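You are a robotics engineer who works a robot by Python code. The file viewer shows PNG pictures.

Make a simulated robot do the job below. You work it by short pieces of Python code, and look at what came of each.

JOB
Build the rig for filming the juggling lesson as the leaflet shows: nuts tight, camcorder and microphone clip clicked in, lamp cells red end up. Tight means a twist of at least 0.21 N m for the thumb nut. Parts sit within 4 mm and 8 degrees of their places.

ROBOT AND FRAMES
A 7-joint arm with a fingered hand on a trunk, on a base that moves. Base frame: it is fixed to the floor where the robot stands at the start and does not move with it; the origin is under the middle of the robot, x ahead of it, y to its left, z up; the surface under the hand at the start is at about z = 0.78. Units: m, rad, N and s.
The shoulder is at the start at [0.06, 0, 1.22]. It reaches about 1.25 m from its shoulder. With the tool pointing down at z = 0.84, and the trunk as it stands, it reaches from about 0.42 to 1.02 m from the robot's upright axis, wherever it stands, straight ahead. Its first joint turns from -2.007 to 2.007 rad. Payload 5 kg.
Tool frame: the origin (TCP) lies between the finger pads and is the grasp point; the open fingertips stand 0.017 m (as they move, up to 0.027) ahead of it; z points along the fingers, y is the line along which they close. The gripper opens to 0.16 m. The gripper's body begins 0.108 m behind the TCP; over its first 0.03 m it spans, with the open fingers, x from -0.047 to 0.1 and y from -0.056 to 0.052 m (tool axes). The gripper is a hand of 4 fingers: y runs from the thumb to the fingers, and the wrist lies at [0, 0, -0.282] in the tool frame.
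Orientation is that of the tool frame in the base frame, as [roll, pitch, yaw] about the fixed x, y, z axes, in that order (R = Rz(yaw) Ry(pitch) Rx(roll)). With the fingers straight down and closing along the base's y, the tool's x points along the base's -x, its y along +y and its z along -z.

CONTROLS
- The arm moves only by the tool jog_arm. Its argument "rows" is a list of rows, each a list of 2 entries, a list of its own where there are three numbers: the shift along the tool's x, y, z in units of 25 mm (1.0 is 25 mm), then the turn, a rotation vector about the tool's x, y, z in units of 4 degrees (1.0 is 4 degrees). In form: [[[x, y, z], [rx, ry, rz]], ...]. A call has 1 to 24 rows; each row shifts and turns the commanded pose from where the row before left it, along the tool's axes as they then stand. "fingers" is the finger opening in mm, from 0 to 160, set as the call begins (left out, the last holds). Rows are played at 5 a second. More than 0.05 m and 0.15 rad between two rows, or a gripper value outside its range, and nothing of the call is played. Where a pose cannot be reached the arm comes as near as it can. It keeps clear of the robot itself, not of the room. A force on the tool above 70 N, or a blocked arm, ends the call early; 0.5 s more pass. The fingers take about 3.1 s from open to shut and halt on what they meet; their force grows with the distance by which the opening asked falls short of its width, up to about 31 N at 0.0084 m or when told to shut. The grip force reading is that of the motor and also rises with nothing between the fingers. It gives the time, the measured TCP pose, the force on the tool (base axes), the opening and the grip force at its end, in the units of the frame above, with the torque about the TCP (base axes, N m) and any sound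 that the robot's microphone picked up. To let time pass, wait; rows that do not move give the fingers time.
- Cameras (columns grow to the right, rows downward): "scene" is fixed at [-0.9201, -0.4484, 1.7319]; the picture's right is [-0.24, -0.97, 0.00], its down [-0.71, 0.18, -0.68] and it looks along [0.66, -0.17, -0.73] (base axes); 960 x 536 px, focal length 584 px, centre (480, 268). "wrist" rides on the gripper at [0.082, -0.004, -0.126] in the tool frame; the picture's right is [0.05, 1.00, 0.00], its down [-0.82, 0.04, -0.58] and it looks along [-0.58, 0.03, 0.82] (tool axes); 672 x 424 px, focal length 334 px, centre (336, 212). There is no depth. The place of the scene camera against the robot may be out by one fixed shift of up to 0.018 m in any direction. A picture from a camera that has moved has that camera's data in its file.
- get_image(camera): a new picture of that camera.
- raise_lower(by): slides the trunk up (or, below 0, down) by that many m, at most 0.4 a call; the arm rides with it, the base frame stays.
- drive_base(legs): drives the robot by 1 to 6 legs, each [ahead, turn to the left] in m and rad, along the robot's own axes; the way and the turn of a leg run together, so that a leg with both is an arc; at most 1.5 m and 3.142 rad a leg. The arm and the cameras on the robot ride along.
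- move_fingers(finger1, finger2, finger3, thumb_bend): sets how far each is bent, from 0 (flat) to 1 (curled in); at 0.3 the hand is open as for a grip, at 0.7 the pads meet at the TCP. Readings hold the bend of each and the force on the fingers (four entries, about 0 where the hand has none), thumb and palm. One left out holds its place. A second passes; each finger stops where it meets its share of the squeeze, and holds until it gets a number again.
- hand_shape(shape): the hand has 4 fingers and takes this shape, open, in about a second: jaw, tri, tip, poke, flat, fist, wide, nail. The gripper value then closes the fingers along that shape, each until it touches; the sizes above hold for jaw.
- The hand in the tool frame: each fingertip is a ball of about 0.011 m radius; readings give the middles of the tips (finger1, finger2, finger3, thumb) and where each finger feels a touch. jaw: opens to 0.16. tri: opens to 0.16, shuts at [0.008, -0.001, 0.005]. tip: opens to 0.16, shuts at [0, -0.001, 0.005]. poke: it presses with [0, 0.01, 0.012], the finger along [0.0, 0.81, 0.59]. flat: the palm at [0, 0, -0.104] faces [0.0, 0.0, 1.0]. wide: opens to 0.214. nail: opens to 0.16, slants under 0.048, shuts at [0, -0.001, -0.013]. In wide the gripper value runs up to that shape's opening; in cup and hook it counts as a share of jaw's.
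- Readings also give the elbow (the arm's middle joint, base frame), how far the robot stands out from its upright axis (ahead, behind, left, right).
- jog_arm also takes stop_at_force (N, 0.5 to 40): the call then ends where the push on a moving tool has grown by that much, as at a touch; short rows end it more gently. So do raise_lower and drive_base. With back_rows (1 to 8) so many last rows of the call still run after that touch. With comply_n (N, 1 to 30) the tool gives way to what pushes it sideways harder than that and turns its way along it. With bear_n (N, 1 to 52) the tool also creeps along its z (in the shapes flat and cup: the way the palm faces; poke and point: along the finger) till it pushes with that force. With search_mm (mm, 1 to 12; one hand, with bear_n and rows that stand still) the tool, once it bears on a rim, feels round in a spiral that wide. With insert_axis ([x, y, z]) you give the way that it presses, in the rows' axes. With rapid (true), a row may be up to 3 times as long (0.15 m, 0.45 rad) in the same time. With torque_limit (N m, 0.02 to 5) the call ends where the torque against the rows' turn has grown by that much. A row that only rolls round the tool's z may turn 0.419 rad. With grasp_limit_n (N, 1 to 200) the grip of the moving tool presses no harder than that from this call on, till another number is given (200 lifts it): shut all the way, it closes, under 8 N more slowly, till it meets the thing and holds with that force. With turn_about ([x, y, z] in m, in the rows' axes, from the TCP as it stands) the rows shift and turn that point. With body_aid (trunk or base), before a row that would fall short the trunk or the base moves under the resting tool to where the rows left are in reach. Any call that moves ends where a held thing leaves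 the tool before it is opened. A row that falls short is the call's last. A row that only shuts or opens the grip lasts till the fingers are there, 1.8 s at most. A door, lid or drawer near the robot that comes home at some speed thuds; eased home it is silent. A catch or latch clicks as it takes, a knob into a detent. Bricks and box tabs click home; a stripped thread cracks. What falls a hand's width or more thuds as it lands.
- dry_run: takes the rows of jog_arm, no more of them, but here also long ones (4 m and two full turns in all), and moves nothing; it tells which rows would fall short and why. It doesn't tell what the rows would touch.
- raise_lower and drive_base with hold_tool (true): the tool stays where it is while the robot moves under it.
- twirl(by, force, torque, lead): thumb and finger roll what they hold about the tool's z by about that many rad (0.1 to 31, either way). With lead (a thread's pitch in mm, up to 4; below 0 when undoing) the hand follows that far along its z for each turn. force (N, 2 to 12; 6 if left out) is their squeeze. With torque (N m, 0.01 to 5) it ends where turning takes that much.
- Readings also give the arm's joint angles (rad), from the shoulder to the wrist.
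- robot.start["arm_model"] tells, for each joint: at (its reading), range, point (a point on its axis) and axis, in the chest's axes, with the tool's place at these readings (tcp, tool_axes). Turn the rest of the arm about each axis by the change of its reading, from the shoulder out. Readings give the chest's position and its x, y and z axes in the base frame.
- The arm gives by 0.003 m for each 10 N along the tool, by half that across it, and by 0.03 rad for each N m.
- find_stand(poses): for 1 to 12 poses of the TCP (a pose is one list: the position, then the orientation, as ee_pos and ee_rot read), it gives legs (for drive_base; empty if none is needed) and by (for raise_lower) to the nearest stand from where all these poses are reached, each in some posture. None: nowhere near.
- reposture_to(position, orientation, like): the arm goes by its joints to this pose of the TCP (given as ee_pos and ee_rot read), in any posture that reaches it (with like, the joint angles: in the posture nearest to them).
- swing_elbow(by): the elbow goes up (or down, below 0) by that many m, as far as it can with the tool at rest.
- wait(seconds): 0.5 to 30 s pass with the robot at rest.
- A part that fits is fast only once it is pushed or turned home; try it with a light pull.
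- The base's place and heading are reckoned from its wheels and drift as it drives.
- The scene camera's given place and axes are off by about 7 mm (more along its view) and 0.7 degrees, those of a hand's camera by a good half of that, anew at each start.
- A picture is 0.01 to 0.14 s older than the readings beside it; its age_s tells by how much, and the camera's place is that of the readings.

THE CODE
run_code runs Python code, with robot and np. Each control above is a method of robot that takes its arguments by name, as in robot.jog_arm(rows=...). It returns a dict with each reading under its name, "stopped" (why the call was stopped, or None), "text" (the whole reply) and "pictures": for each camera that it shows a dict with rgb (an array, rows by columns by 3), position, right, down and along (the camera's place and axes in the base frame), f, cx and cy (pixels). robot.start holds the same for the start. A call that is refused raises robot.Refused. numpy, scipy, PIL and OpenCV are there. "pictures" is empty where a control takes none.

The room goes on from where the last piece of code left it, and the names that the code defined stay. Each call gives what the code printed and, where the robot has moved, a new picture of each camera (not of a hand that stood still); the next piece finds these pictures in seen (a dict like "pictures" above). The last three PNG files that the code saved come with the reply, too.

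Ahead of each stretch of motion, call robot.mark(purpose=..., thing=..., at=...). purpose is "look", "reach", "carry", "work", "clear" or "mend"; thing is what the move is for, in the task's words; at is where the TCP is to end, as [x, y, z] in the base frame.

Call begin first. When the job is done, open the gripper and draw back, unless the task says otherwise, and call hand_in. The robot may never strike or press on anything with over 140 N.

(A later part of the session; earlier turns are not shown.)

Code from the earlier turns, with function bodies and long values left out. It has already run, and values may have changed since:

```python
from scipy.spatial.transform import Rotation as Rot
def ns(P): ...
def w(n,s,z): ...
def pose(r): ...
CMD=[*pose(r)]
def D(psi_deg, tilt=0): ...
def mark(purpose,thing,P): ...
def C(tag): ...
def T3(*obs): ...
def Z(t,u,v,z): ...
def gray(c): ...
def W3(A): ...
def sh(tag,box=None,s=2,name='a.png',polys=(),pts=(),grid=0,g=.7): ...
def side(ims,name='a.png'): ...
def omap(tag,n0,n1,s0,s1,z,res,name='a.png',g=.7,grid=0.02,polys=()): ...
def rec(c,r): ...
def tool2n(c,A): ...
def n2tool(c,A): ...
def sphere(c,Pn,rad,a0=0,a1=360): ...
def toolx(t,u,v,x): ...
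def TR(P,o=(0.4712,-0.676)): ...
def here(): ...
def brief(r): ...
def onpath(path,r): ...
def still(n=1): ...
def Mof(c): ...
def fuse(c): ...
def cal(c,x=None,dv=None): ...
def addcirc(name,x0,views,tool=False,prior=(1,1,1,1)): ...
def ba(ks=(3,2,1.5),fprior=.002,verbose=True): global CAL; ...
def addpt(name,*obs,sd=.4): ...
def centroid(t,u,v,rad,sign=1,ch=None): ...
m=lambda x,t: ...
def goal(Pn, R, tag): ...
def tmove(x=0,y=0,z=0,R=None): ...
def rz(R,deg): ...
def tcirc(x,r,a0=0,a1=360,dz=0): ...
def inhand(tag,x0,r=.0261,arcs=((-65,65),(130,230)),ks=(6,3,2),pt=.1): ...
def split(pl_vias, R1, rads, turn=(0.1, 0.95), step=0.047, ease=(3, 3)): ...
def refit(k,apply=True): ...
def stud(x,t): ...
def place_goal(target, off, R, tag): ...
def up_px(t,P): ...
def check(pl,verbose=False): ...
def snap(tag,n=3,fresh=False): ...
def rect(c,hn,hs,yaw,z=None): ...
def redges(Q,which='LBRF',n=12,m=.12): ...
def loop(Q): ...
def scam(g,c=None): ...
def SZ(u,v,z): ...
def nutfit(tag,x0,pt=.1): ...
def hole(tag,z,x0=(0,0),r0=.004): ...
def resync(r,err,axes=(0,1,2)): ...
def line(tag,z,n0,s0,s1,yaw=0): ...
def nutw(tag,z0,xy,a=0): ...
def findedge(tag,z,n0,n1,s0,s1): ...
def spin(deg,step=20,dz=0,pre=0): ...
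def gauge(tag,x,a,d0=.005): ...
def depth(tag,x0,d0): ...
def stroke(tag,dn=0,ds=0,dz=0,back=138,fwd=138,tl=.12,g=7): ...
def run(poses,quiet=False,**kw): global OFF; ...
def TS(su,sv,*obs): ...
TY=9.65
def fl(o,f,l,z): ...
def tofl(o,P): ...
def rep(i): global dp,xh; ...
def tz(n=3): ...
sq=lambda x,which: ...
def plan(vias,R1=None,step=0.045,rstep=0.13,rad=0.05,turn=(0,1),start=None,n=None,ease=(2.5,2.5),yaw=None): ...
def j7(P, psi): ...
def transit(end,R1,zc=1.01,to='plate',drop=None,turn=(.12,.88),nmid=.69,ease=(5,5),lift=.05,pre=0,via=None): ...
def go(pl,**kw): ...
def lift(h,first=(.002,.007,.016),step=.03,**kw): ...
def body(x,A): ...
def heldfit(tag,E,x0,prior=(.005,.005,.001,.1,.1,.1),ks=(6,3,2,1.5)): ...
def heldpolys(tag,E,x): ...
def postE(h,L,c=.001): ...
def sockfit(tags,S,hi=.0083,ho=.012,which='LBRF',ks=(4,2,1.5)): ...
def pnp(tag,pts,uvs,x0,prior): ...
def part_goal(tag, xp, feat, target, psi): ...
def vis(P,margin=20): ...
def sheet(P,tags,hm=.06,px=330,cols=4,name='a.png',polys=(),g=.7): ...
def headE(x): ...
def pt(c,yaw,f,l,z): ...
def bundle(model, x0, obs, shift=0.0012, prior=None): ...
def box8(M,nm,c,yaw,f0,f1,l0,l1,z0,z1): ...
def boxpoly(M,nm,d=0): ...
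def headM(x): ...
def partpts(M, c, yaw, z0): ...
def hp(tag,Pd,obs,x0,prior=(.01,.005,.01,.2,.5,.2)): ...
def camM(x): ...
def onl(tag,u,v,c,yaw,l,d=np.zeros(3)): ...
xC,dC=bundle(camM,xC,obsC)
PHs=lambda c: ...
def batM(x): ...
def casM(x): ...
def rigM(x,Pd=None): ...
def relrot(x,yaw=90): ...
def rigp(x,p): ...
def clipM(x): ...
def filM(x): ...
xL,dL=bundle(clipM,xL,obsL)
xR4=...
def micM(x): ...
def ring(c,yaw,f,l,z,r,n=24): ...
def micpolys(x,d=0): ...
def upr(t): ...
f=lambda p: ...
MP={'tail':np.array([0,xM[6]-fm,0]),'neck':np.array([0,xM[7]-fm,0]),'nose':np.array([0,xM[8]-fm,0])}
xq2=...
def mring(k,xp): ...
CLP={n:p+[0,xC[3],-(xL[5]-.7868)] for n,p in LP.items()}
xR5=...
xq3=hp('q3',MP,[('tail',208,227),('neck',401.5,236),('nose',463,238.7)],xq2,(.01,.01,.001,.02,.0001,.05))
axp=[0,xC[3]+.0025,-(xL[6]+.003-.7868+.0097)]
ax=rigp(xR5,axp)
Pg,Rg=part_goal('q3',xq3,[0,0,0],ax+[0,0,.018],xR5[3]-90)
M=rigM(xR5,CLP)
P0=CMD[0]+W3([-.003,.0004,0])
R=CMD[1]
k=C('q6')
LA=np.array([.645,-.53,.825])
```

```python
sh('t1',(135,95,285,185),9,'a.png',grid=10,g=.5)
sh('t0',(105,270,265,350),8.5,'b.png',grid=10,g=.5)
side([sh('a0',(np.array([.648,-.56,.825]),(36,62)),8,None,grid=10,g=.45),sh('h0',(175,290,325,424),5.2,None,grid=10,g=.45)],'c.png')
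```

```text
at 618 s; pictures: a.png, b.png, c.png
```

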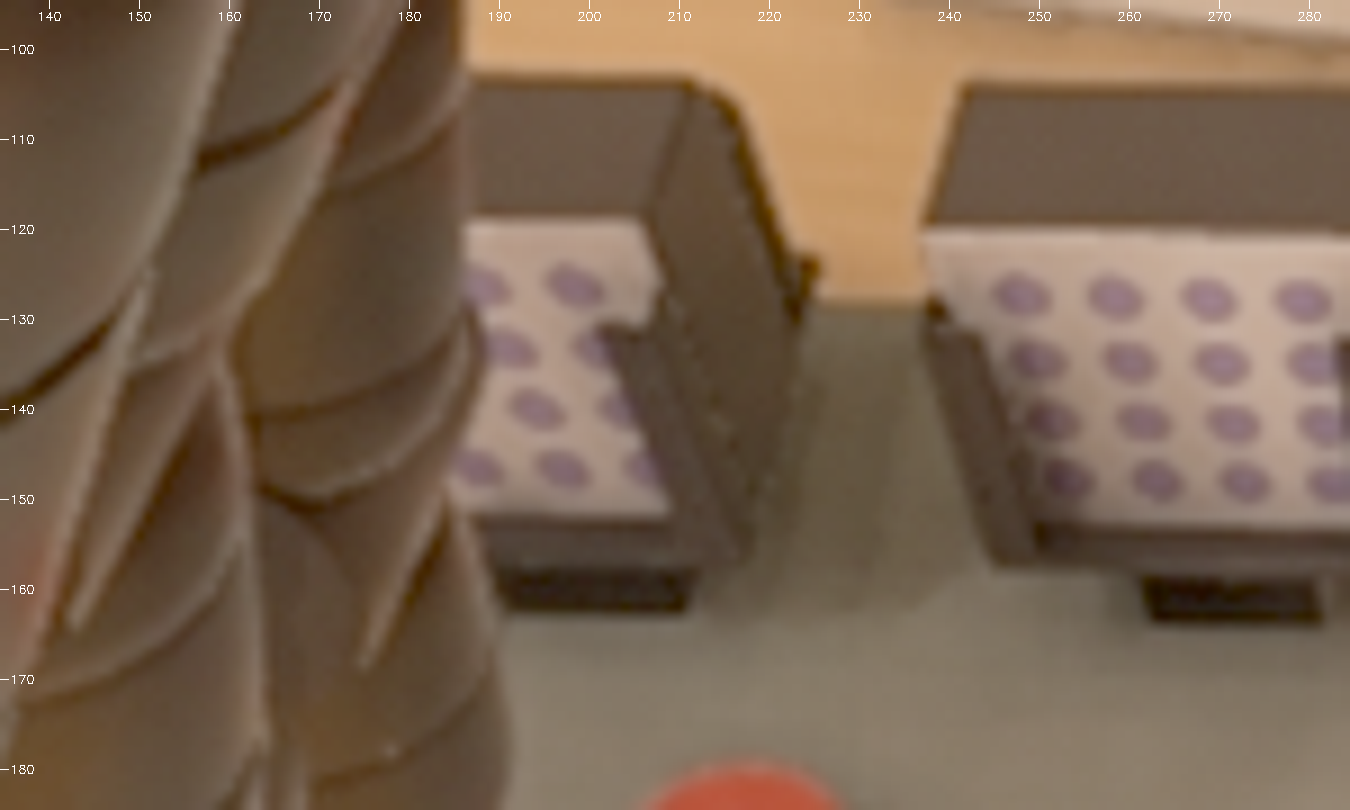

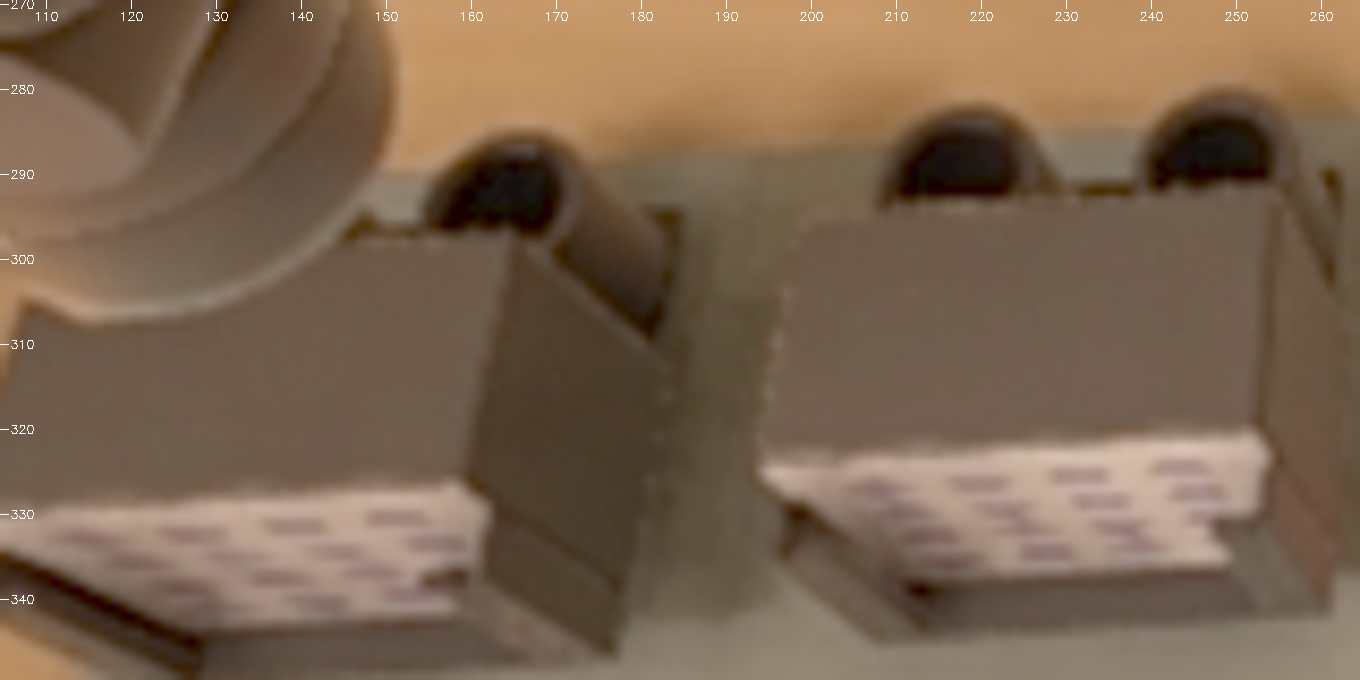

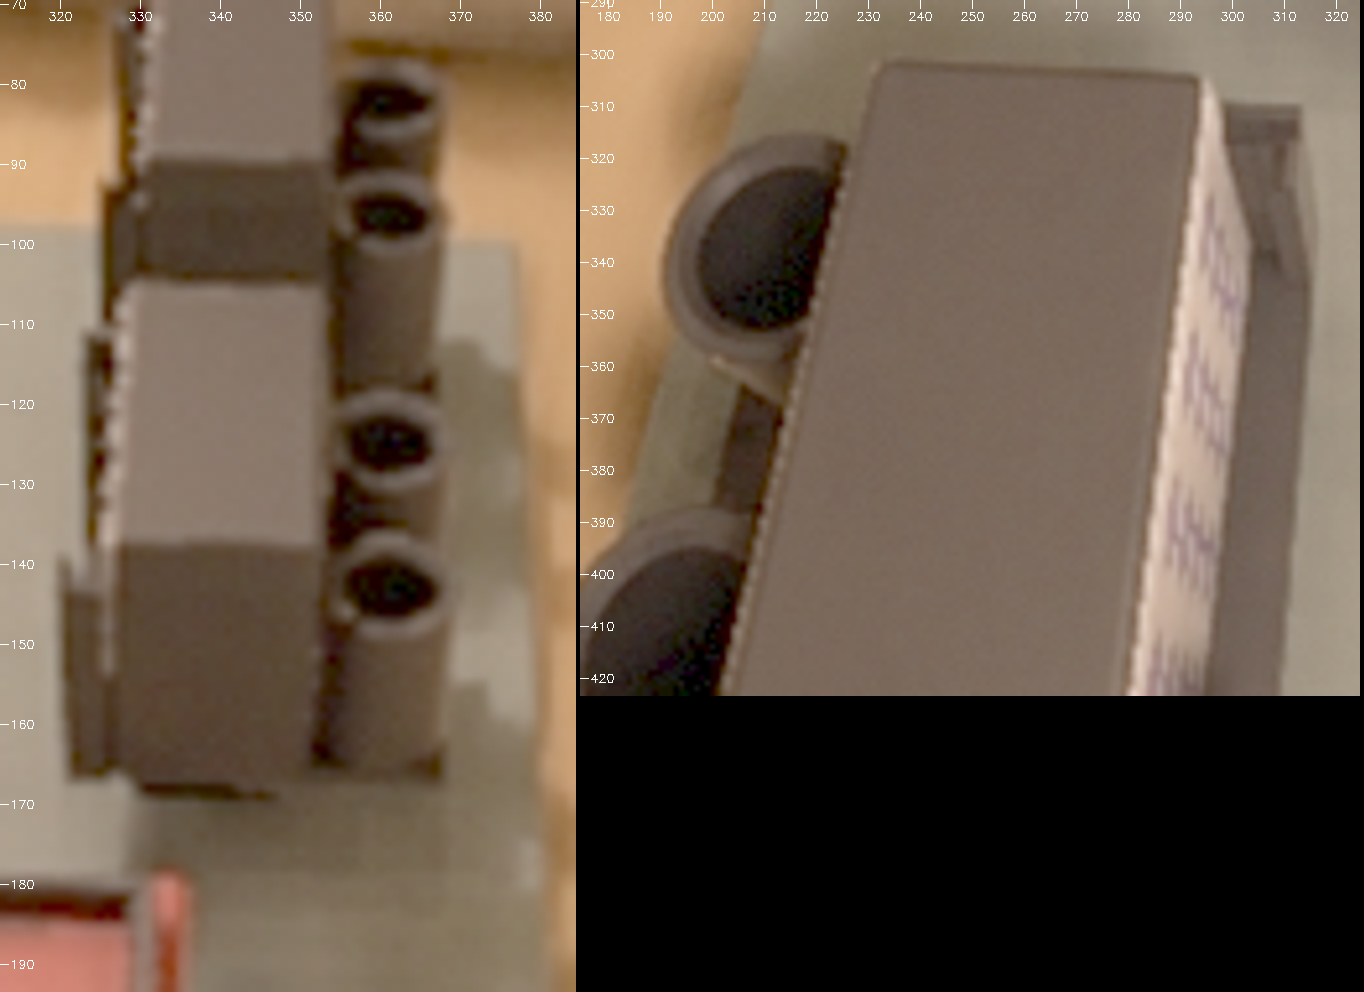

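```python
def lamp1(M,p,c,yaw,x):
    hf,hl,z1,z0,fr,zr,ft_,lt,zt,hs,fs=x
    box8(M,p+'y',c,yaw,-hf,hf,-hl,hl,z0,z1); box8(M,p+'r',c,yaw,fr,-hf,-hl,hl,z0,zr); box8(M,p+'s',c,yaw,fs-hs,fs+hs,-hs,hs,.7868,z0)
    M[p+'uL']=pt(c,yaw,ft_,lt,zt); M[p+'uR']=pt(c,yaw,ft_,-lt,zt); return M
def lampM(x): return lamp1(lamp1({},'1',x[0:2],x[4],x[5:]),'2',x[2:4],x[4],x[5:])
obsA=[('t1','2yBL1',241.3,103.7),('t1','2yFL1',237,119.7),('t1','2rFL1',237,131.5),('t1','2rFL0',245,158),('t1','2sFL0',262,164),('t1','2sFR0',281.3,164.5),
('t1','1yBR1',211.5,103),('t1','1yFR1',207,118.5),('t1','1rFR0',217,157.7),('t1','1sFL0',191,162.5),('t1','1sFR0',211,163),
('t0','2yBL1',199.5,295.3),('t0','2yBR1',254.5,292),('t0','2yFL1',194,323.5),('t0','2yFR1',253,320),('t0','2rFL0',208,345.7),('t0','2rFR0',261.3,341.7),('t0','2uL',218.3,290.7),('t0','2uR',247.5,288.7),
('t0','1yBR1',165,297),('t0','1yFR1',159.5,326),('t0','1rFR0',177,347.3),('t0','1uR',164,293.5),
('a0','2yFL1',328.3,104.5),('a0','2yBL1',353.3,105),('a0','2yFR1',326.3,137.3),('a0','2yBR1',354,138),('a0','2rFR1',320,143.5),('a0','2rFR0',321,167),('a0','2yBR0',351.5,167.5),('a0','2uR',361,143),('a0','2uL',360.7,124.5),('a0','2sFR0',330,169),('a0','2sBR0',347.5,169.5),
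('a0','1yFR1',330.7,89.3),('a0','1yBR1',354,89.8),('a0','1uR',361,96.3),('a0','1uL',360.7,82),
('h0','2yBR1',231.5,301),('h0','2yFR1',294.5,304),('h0','2uR',213.5,337),('h0','2rFR1',313.3,310)]
xA,dA=bundle(lampM,[.635,-.485,.65,-.57,TY,.014,.028,.855,.805,-.022,.84,.024,.016,.843,.012,0],obsA)
def lpolys(M,p,d=0,yaw=None):
    return sum([boxpoly(M,p+q,d) for q in 'yrs'],[])+[np.array([M[p+u]+.0095*np.array([np.cos(a),np.sin(a),0]) for a in np.linspace(0,6.29,25)])+d for u in ('uL','uR')]
M=lampM(xA)
side([sh('e0',(150,55,310,180),4.5,None,polys=lpolys(M,'2'),g=.5),sh('t2',(np.r_[xA[2:4],.825],60),5,None,polys=lpolys(M,'2'),g=.5)])
for n in ('2yFL1','1yFR1','1yBL1','2uR'): print(n,M[n])
```

```text
x [ 0.6245 -0.4903  0.64   -0.5767 10.601   0.0143  0.0276  0.8551  0.8068 -0.0225  0.8465  0.025   0.0159  0.8369  0.012  -0.0011] 
sd [0.0007 0.0008 0.0007 0.0007 0.2019 0.0001 0.0002 0.0004 0.0006 0.0002 0.0006 0.0002 0.0002 0.0005 0.0002 0.0004] 
shifts {'a0': [-0.7, -0.8, -0.0], 'h0': [0.7, -0.5, -0.3], 't0': [-0.0, 0.5, 0.5], 't1': [-0.0, 0.8, -0.5]} rms px 0.43
2yFL1 [ 0.6208 -0.5522  0.8551]
1yFR1 [ 0.6155 -0.5201  0.8551]
1yBL1 [ 0.6335 -0.4605  0.8551]
2uR [ 0.6675 -0.5877  0.8369]
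at 618 s; pictures: a.png
```

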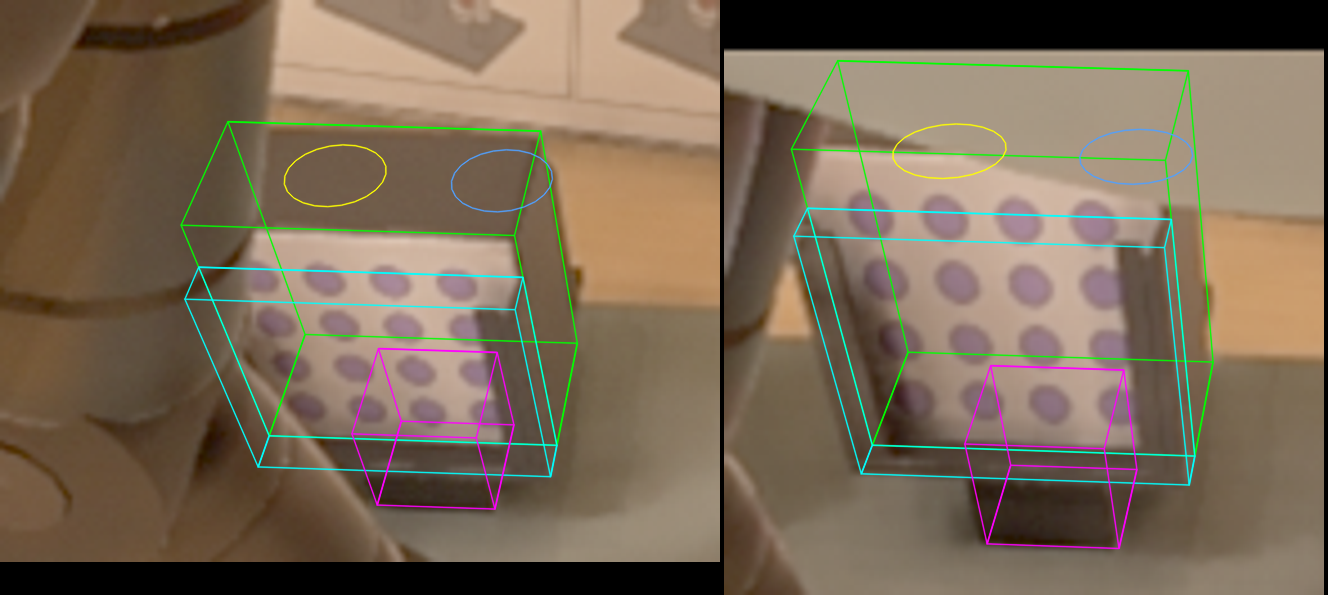

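```python
r=run([(CMD[0]+[0,0,d],CMD[1]) for d in (.012,.034)])
end=w(xA[0],xA[1],.902); R1=D(TY+.4-90)
mark('reach','lamp',end)
r=go(transit(end,R1,zc=1.05,to='tray',drop=.06,lift=0,nmid=.69),fingers=40)
snap('p1')
M=lampM(xA)
sh('p1',(np.r_[xA[:2],.84],(110,130)),4,'a.png',polys=lpolys(M,'1')+lpolys(M,'2'),grid=10,g=.5)
```

```text
t619.4 nsz [0.2877 0.6287 1.0471] psi -90.6 err [ 2.3  1.4 -6.7] rot [3. 0. 5.] F [-0.   0.1  0.1] T [-0.   -0.04  0.05] gap 0.1415 grip 0.1 ff [0.0, 0.0, 0.1, 0.0, 0.1, 0.0]
yaw 10, j7 95 -> -56
t624.7 nsz [ 0.623  -0.4916  0.8941] psi -80.4 err [-1.5 -1.3 -7.9] rot [2. 2. 9.] F [ 0.2 -0.3 -0.2] T [ 0.   -0.01  0.  ] gap 0.0397 grip 0.0 ff [0.2, 0.0, 0.0, 0.0, 0.1, 0.1]
   joints [0.85, 0.658, -0.009, 2.103, 0.012, 0.382, -0.99]
at 625 s; pictures: scene, wrist, a.png
```

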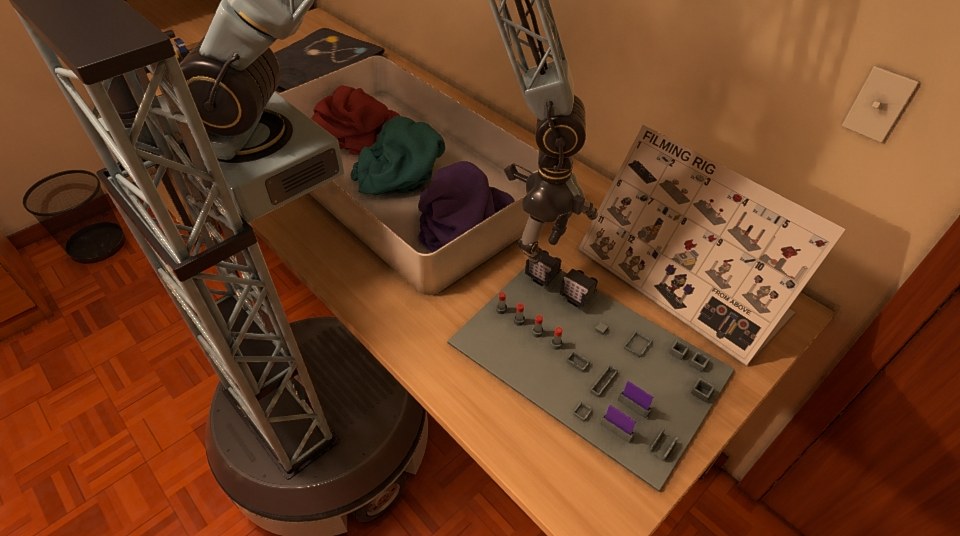

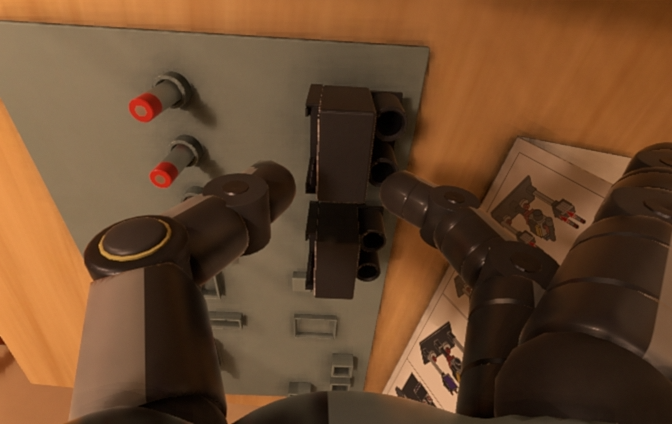

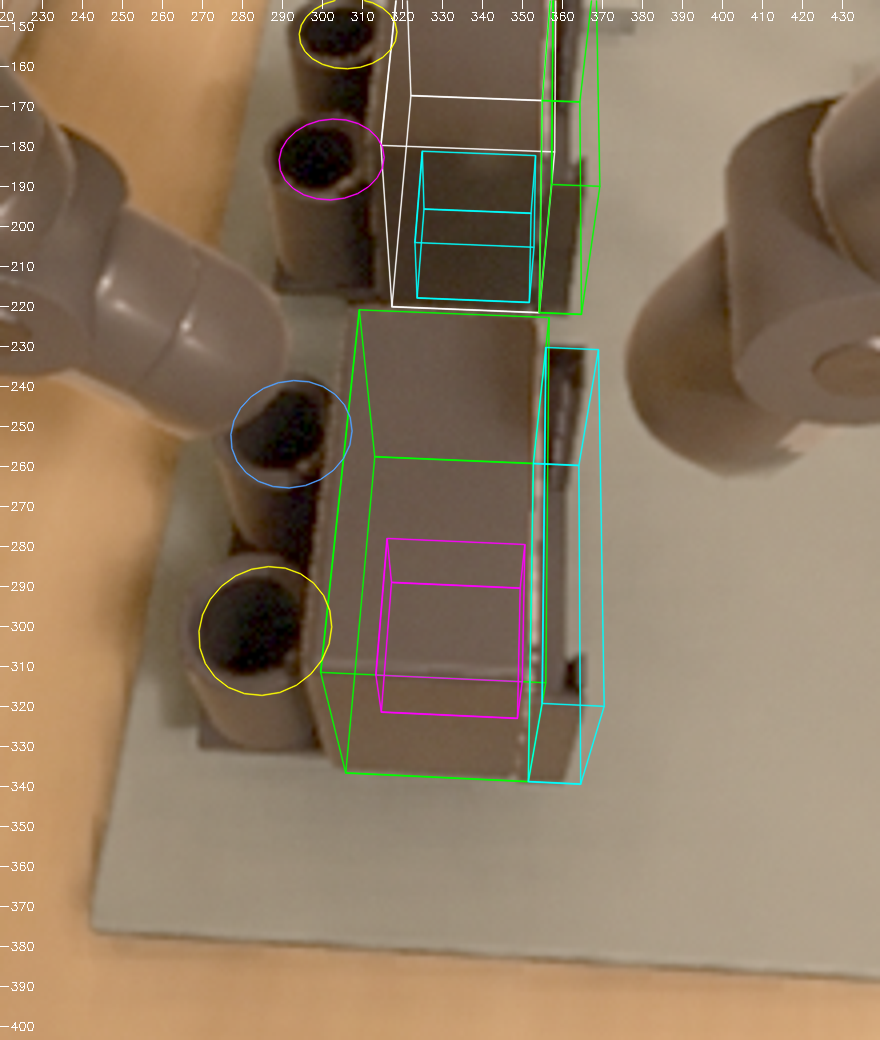

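```python
obsA+=[('p1',)+o for o in [('1yBR1',306.5,220.3),('1yFR1',353.5,222),('1yBL1',295.3,310.3),('1yFL1',352,312.5),('1yBL0',303,335.7),('1rFL0',361,339),('1rFL1',366,318),('1rFR1',365.7,230.3),('1uL',282,299),('2uL',299,182),('2rFL0',361.3,221.3)]]
xA,dA=bundle(lampM,xA,obsA); cA=xA[:2]+dA['p1'][:2]
Rg0=D(xA[4]-90)@Rot.from_rotvec([-.04,0,0]).as_matrix()
Pg,Rg=place_goal(pt(cA,xA[4],0,0,xA[7]+dA['p1'][2]-.0068),[0,-.0005,.005],Rg0,'p1')
mark('reach','lamp',Pg)
r=run([(Pg+[0,0,d],Rg) for d in (.036,.026,.016,.009,.004,.001,0)],stop_at_force=2.5)
snap('p2')
M=lampM(xA)
sh('p2',(220,140,440,330),5,'a.png',polys=lpolys(M,'1',dA['p1']),grid=10,g=.5)
print(n2tool(C('p2'),np.r_[cA,xA[7]+dA['p1'][2]]))
```

```text
x [ 0.6249 -0.4904  0.6405 -0.5767 10.503   0.0143  0.0275  0.8551  0.8065 -0.0223  0.8465  0.0251  0.0157  0.8371  0.012  -0.0011] 
sd [0.0006 0.0006 0.0006 0.0006 0.1288 0.0001 0.0001 0.0004 0.0005 0.0002 0.0005 0.0002 0.0002 0.0005 0.0002 0.0004] 
shifts {'a0': [-1.2, -0.8, -0.0], 'h0': [0.2, -0.6, -0.3], 'p1': [1.8, -0.1, 0.1], 't0': [-0.5, 0.5, 0.5], 't1': [-0.3, 1.0, -0.6]} rms px 0.42
t626.9 nsz [ 0.628  -0.4893  0.8568] psi -79.2 err [-0.8 -0.3 -4.5] rot [-0. -4.  3.] F [-0.4 -0.5 -0.3] T [-0.02  0.01 -0.01] gap 0.0397 grip 0.0 ff [0.0, 0.0, 0.0, 0.1, 0.0, 0.0]
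[-0.0002 -0.0015  0.0013]
at 627 s; pictures: scene, wrist, a.png
```

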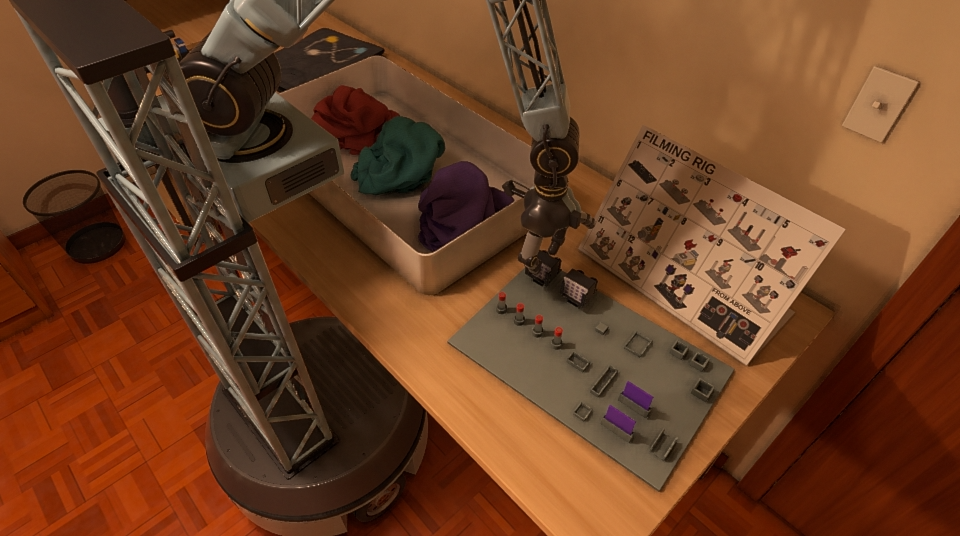

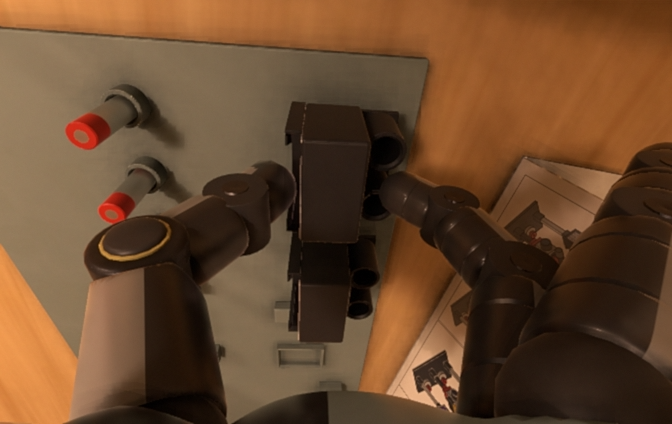

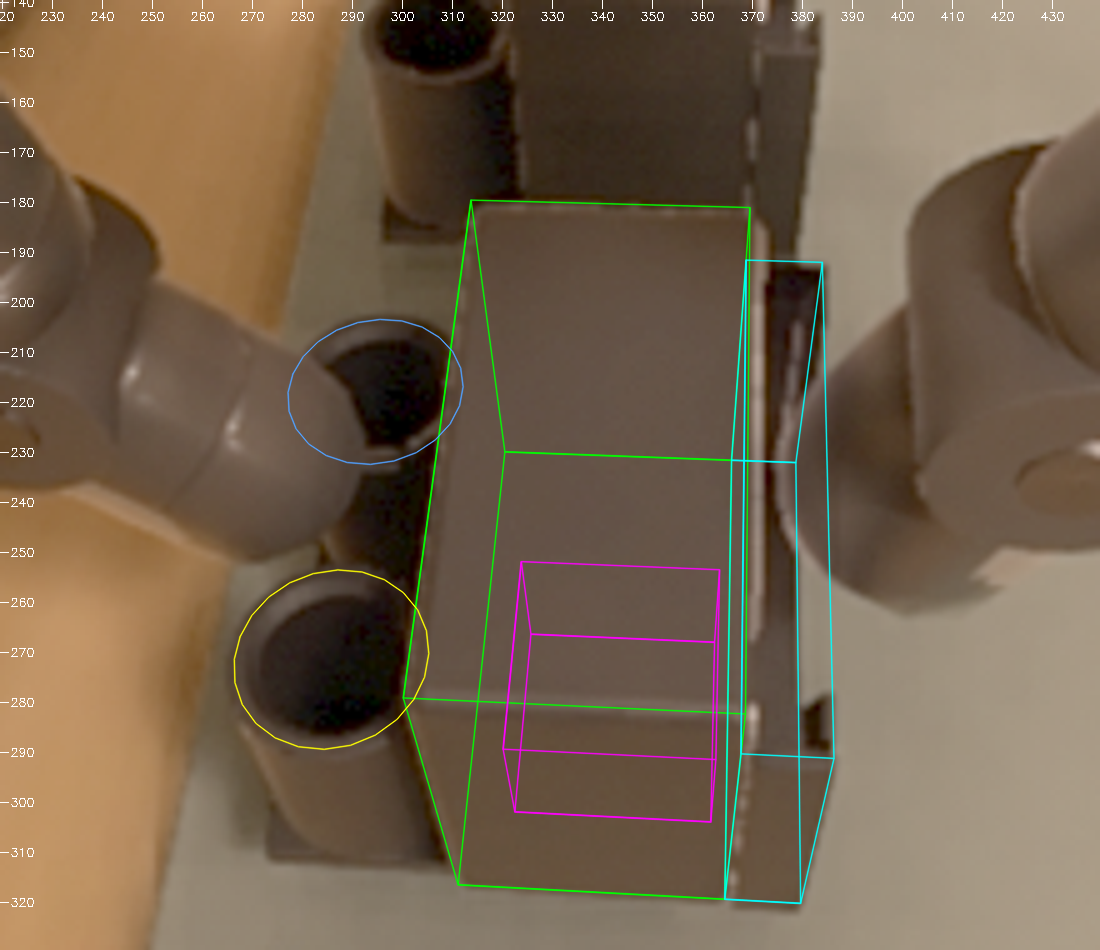

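```python
mark('carry','lamp',CMD[0]+[0,0,.06])
Pq=tmove(0,-.0016,.003)
r=run([(Pq,CMD[1])]*5,fingers=0,grasp_limit_n=22)
if r['finger forces'][1]<12: r=run(still(2))
assert .022<r['finger_gap']<.033
r=lift(.06)
snap('p3')
sh('p3',(255,160,400,335),6,'a.png',grid=5,g=.5)
```

```text
t628.4 nsz [ 0.6271 -0.4892  0.8559] psi -79.3 err [-0.3  0.1 -2.4] rot [-3. -4.  4.] F [ 3.2 -0.4  4.4] T [-0.03 -0.18 -0.04] gap 0.0259 grip 0.1 ff [0.0, 12.1, 0.0, 0.0, 1.3, 0.0]
   > mean force: [0.64, -1.29, 1.73]
   > touch: [-, [-0.0001, 0.0227, 0.02], -, [0.0009, -0.0183, 0.0051]]
t630.0 nsz [ 0.629  -0.4893  0.913 ] psi -79.3 err [ 1.7 -0.  -5.3] rot [ 2. -5.  4.] F [ 0.4 -0.  -1.3] T [-0.   -0.01  0.03] gap 0.0177 grip 22.1 ff [0.1, 61.7, 0.0, 0.1, 24.0, 0.0]
   > touch: [-, [-0.0008, 0.0189, 0.0213], -, [0.0009, -0.0208, 0.0047]]
at 630 s; pictures: scene, wrist, a.png
```

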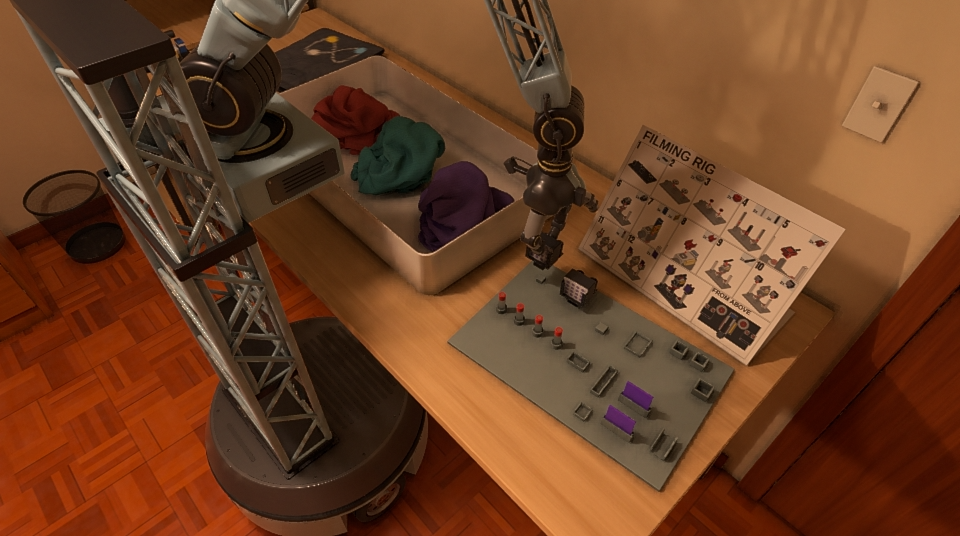

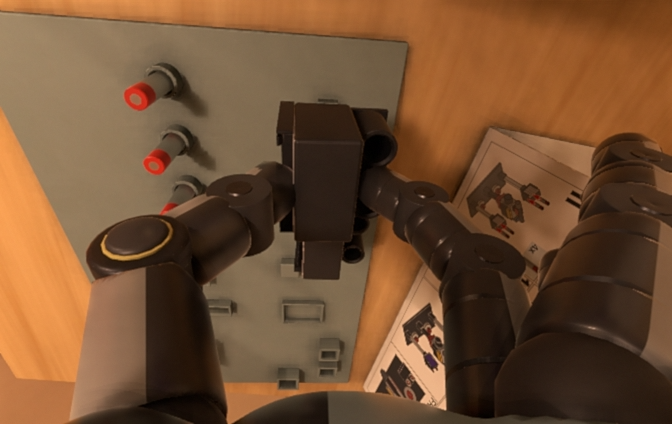

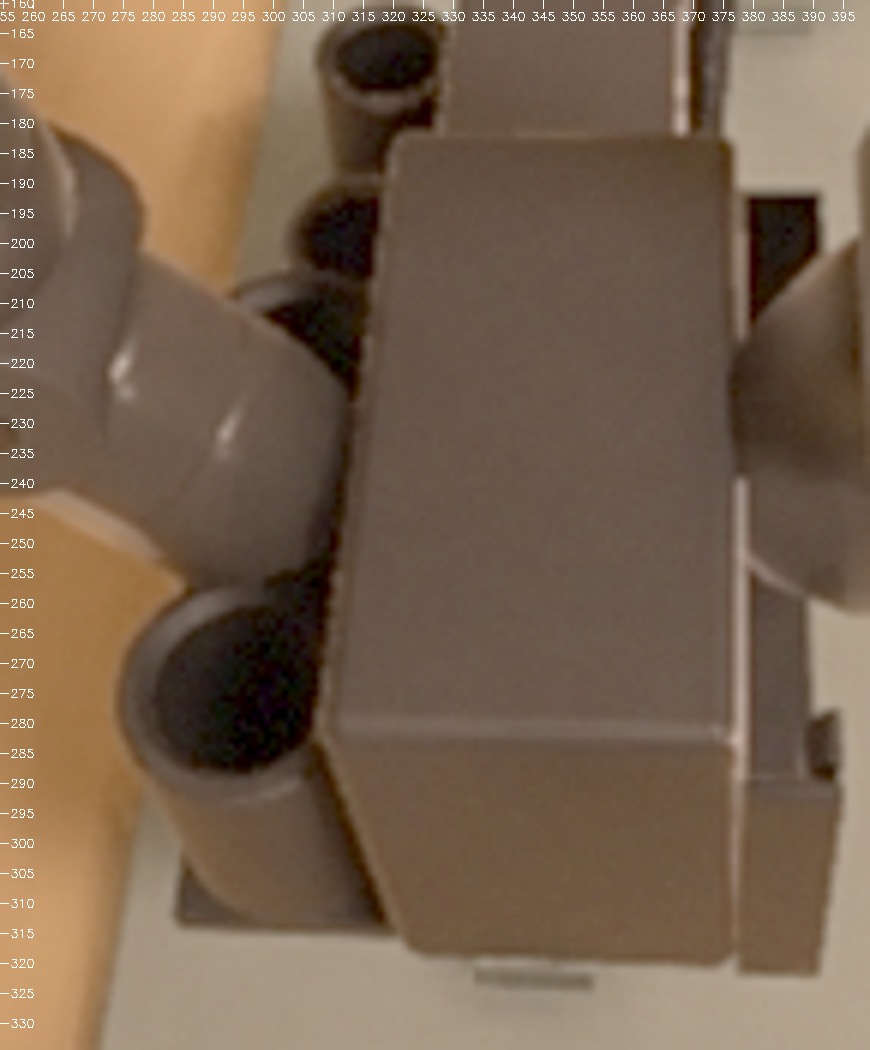

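```python
print(r['fingertips'], r['bend'])
xA1=np.r_[0,0,xA[4]]
AP=partpts(lamp1({},'',xA1,xA[4],xA[5:]),xA1,xA[4],xA[7])
obp3=[('yBR1',319.5,181.5),('yFR1',376.7,182.3),('yBL1',307.5,281),('yFL1',377.5,283.3),('yBL0',322,318.7),('yFL0',376,320.7),('rFL0',391,322),('rFL1',395,291.3),('rFR1',391.5,191.5),('uL',293.5,275)]
xp3=hp('p3',AP,obp3,[0,-.005,0,0,0,0],(.01,.01,.003,.2,.2,.2))
print(body(xp3,AP['uL']),body(xp3,AP['uR']),body(xp3,[0,.0143,.006]),body(xp3,[0,-.0143,.006]))
print(r['text'])
```

```text
[[0.0299, 0.1154, -0.0074], [-0.0006, 0.0195, 0.0098], [-0.0299, 0.1156, -0.0083], [0.0003, -0.031, 0.0042]] [0.1, 0.64, 0.1, 0.61]
pnp [ 0.0006 -0.0048  0.0008  0.0936  0.0122  0.0029] [-0.4 -0.2  0.8  1.1 -0.4 -0.5  0.7  0.1  0.2 -0.6  0.4 -0.5 -0.1  0.2 -0.5 -0.6  0.3 -0.3 -0.9  1.2]
[0.0165 0.0186 0.0209] [-0.015   0.0185  0.0213] [0.0006 0.0089 0.0081] [ 0.0007 -0.0196  0.0054]
time_s: 630.0
ee_pos: [-0.1285, -0.7865, 0.913]
ee_rot: [3.102, 0.005, 0.686]
contact_force: [0.2, -0.4, -1.3]
wrist_torque: [-0.01, 0.0, 0.03]
finger_gap: 0.0177
grip_force: 22.1
shape: tip
bend: [0.1, 0.64, 0.1, 0.61]
finger forces: [0.1, 61.7, 0.0, 0.1, 24.0, 0.0]
fingertips: [[0.0299, 0.1154, -0.0074], [-0.0006, 0.0195, 0.0098], [-0.0299, 0.1156, -0.0083], [0.0003, -0.031, 0.0042]]
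touch: [-, [-0.0008, 0.0189, 0.0213], -, [0.0009, -0.0208, 0.0047]]
joint angles: [0.901, 0.618, 0.042, 2.119, 0.019, 0.379, -1.023]
elbow: [-0.0771, -0.561, 1.6019]
joints allow a turn about the tool's z of: [5.061, -2.967]
trunk travel left (down, up): [-0.575, 0.415]
robot x, y, heading: [0.0048, -0.2058, -1.027]
stands out: [0.56, 0.31, 0.35, 0.483]
chest position: [0.0041, -0.2072, 1.2194]
chest axes: [[0.5197, -0.8543, 0.0], [0.8543, 0.5197, 0.0001], [-0.0001, -0.0001, 1.0]]
at 630 s; pictures: none, as the robot has not moved
```

```python
Pg,Rg=part_goal('p3',xp3,[0,0,0],np.r_[cA,.8552],xA[4]-90)
print(ns(Pg)-ns(CMD[0]),Rot.from_matrix(CMD[1].T@Rg).as_rotvec())
mark('mend','lamp',Pg)
r=run(plan([Pg+[0,0,.035],Pg+[0,0,.024]],Rg,step=.014,rad=.01,ease=(1.5,1.5)))
snap('p4'); k=C('p4'); print(tool2n(k,body(xp3,[0,0,0]))-np.r_[cA,.8552])
Mh={n:tool2n(k,body(xp3,p)) for n,p in AP.items()}; M=lampM(xA)
sh('p4',(220,100,440,350),4,'a.png',polys=lpolys(Mh,'')+lpolys(M,'2',dA['p1']),grid=10,g=.5)
```

```text
[ 0.0025 -0.0005 -0.0569] [-0.0539 -0.0067  0.0002]
t631.4 nsz [ 0.6294 -0.49    0.8797] psi -79.3 err [-0.6 -0.2 -5.7] rot [2. 0. 3.] F [-0.1 -0.3 -2.3] T [-0.02  0.03 -0.01] gap 0.0179 grip 21.7 ff [0.1, 69.6, 0.0, 0.1, 24.0, 0.0]
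   > touch: [-, [-0.0004, 0.0194, 0.0223], -, [0.0002, -0.0212, 0.0046]]
[-0.0019 -0.001   0.0228]
at 631 s; pictures: scene, wrist, a.png
```

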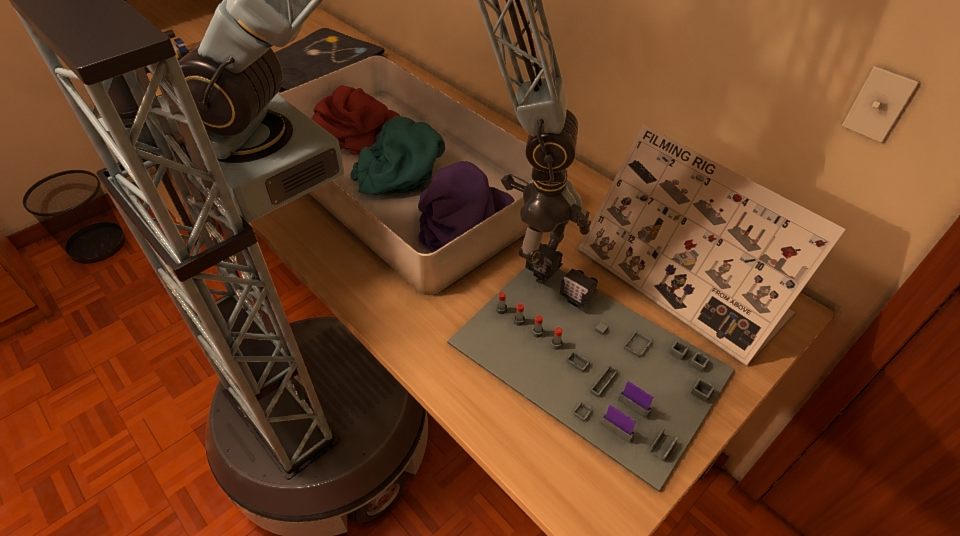

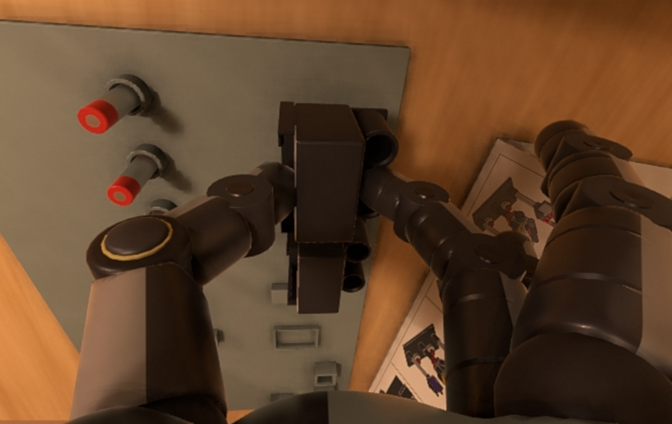

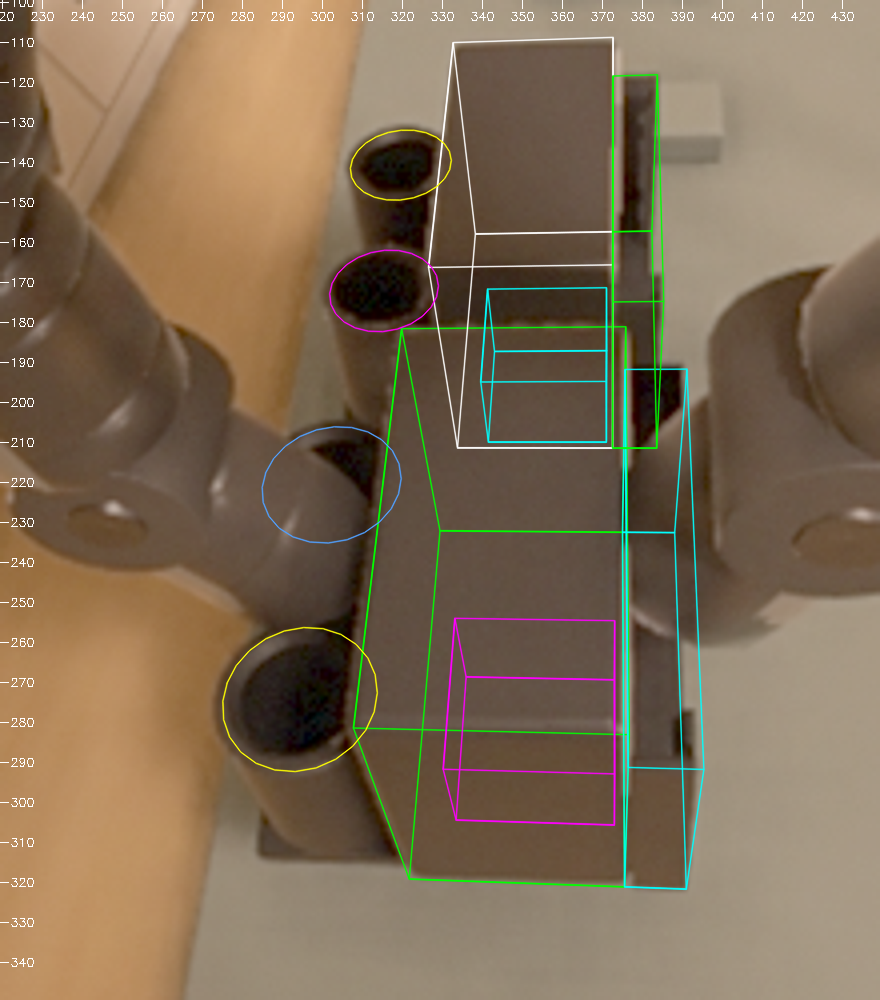

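```python
P0=CMD[0]+W3([.0014,.0009,0]); R=CMD[1]
r=run([(P0+[0,0,-d],R) for d in (.002,.006,.011,.016,.020,.023,.025)],stop_at_force=3)
k=fuse if False else None
z=ns(pose(r)[0])[2]
if z<.8595:
    r=run(still(2),fingers=38); print(r['fingertips'])
snap('p5'); k=C('p5')
sh('p5',(220,100,440,350),4,'a.png',polys=lpolys(M,'1',dA['p1'])+lpolys(M,'2',dA['p1']),grid=10,g=.5)
```

```text
t633.6 nsz [ 0.6321 -0.4896  0.8573] psi -79.3 err [ 0.7 -0.8 -5.7] rot [2. 0. 3.] F [-0.9  0.5  0.7] T [-0.01 -0.02  0.  ] gap 0.0181 grip 21.8 ff [0.0, 74.5, 0.1, 0.0, 24.2, 0.0]
   > touch: [-, [0.0002, 0.0207, 0.0227], -, [-0.0001, -0.0206, 0.0037]]
   > stopped in row 7: the force on the tool changed by as much as was asked; the commanded pose now lies on the row's line, as far along as the tool got
t635.0 nsz [ 0.632  -0.4897  0.8571] psi -79.3 err [ 0.7 -0.9 -5.9] rot [2. 0. 3.] F [-0.4  0.1  0.3] T [0.02 0.01 0.01] gap 0.0389 grip 0.1 ff [0.1, 0.1, 0.0, 0.0, 0.1, 0.1]
   > mean force: [-0.13, 0.4, -0.05]
[[0.0297, 0.1238, -0.0138], [0.0005, 0.0295, 0.0067], [-0.0301, 0.1247, -0.0152], [-0.0002, -0.0318, 0.0043]]
at 635 s; pictures: scene, wrist, a.png
```

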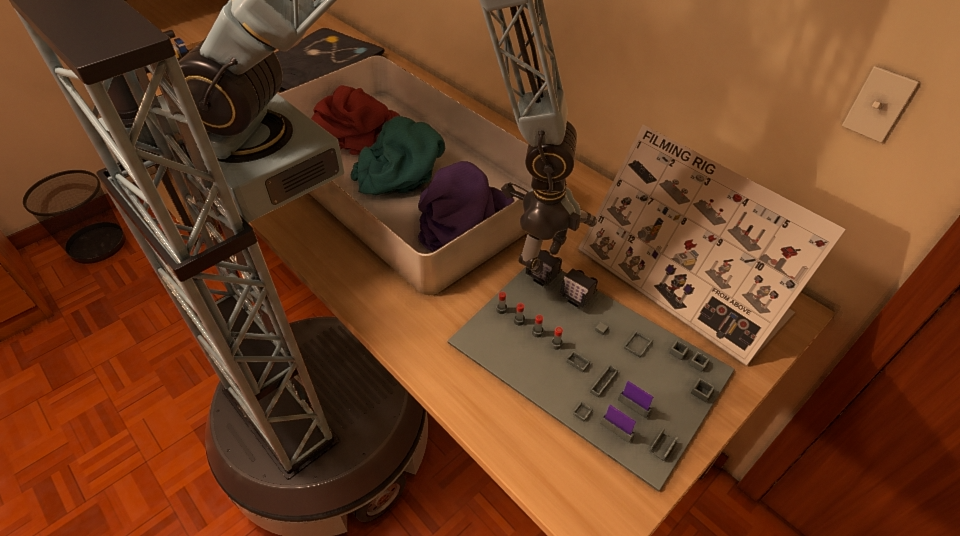

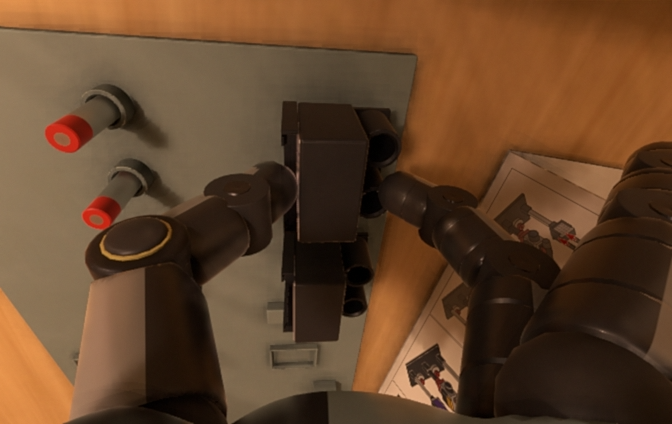

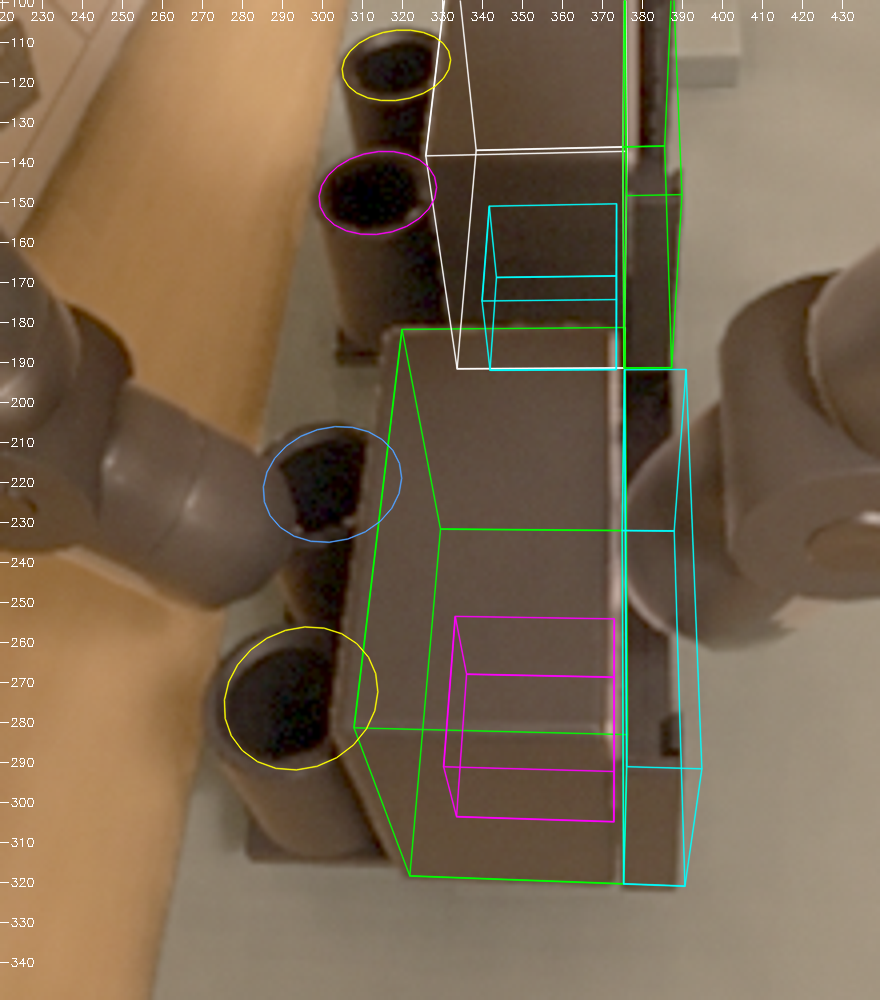

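```python
side([sh('p1',(100,200,290,300),3.6,None,grid=10),sh('p5',(90,180,280,290),3.6,None,grid=10)],'a.png')
P,e=T3(('p1',671-521,423-139),('p5',671-513,423-151),('p3',671-492,423-128)); print(P,e)
sc=robot.get_image(camera='scene')['pictures']['scene']
print(SZ(580,250,.783),SZ(744,362,.783))
```

```text
[ 0.7656 -0.4763  0.7784] [array([ 0.4, -1.5]), array([-1.1,  1.6]), array([ 0.5, -0. ])]
[ 0.7567 -0.4816  0.783 ] [ 0.7747 -0.8852  0.783 ]
at 635 s; pictures: a.png
```

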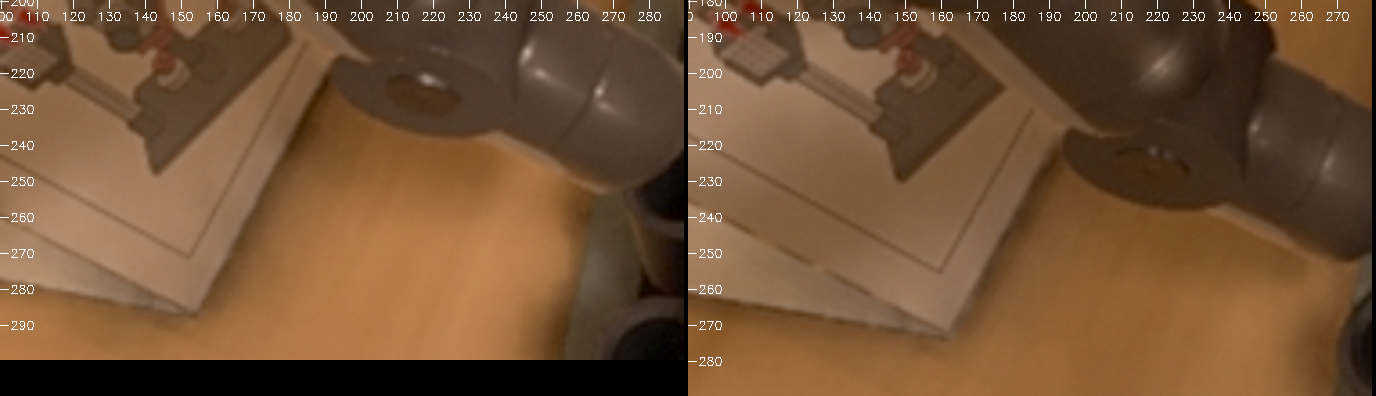

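```python
c0=Z('p1',154.5,287.5,.783); print(c0, Z('p5',163,273,.783))
for t,uv in (('p1',(100,264.5)),('p5',(90,236))): print(onl(t,*uv,c0,2.5,0))
sh('t1',(200,0,420,130),5,'a.png',grid=10)
print(T3(('t1',671-445,423-345),('t0',0,0)) if False else '')
```

```text
[ 0.758  -0.4745  0.783 ] [ 0.7579 -0.4737  0.783 ]
[0.0271 0.     0.8118]
[0.0276 0.     0.8242]
at 635 s; pictures: a.png
```

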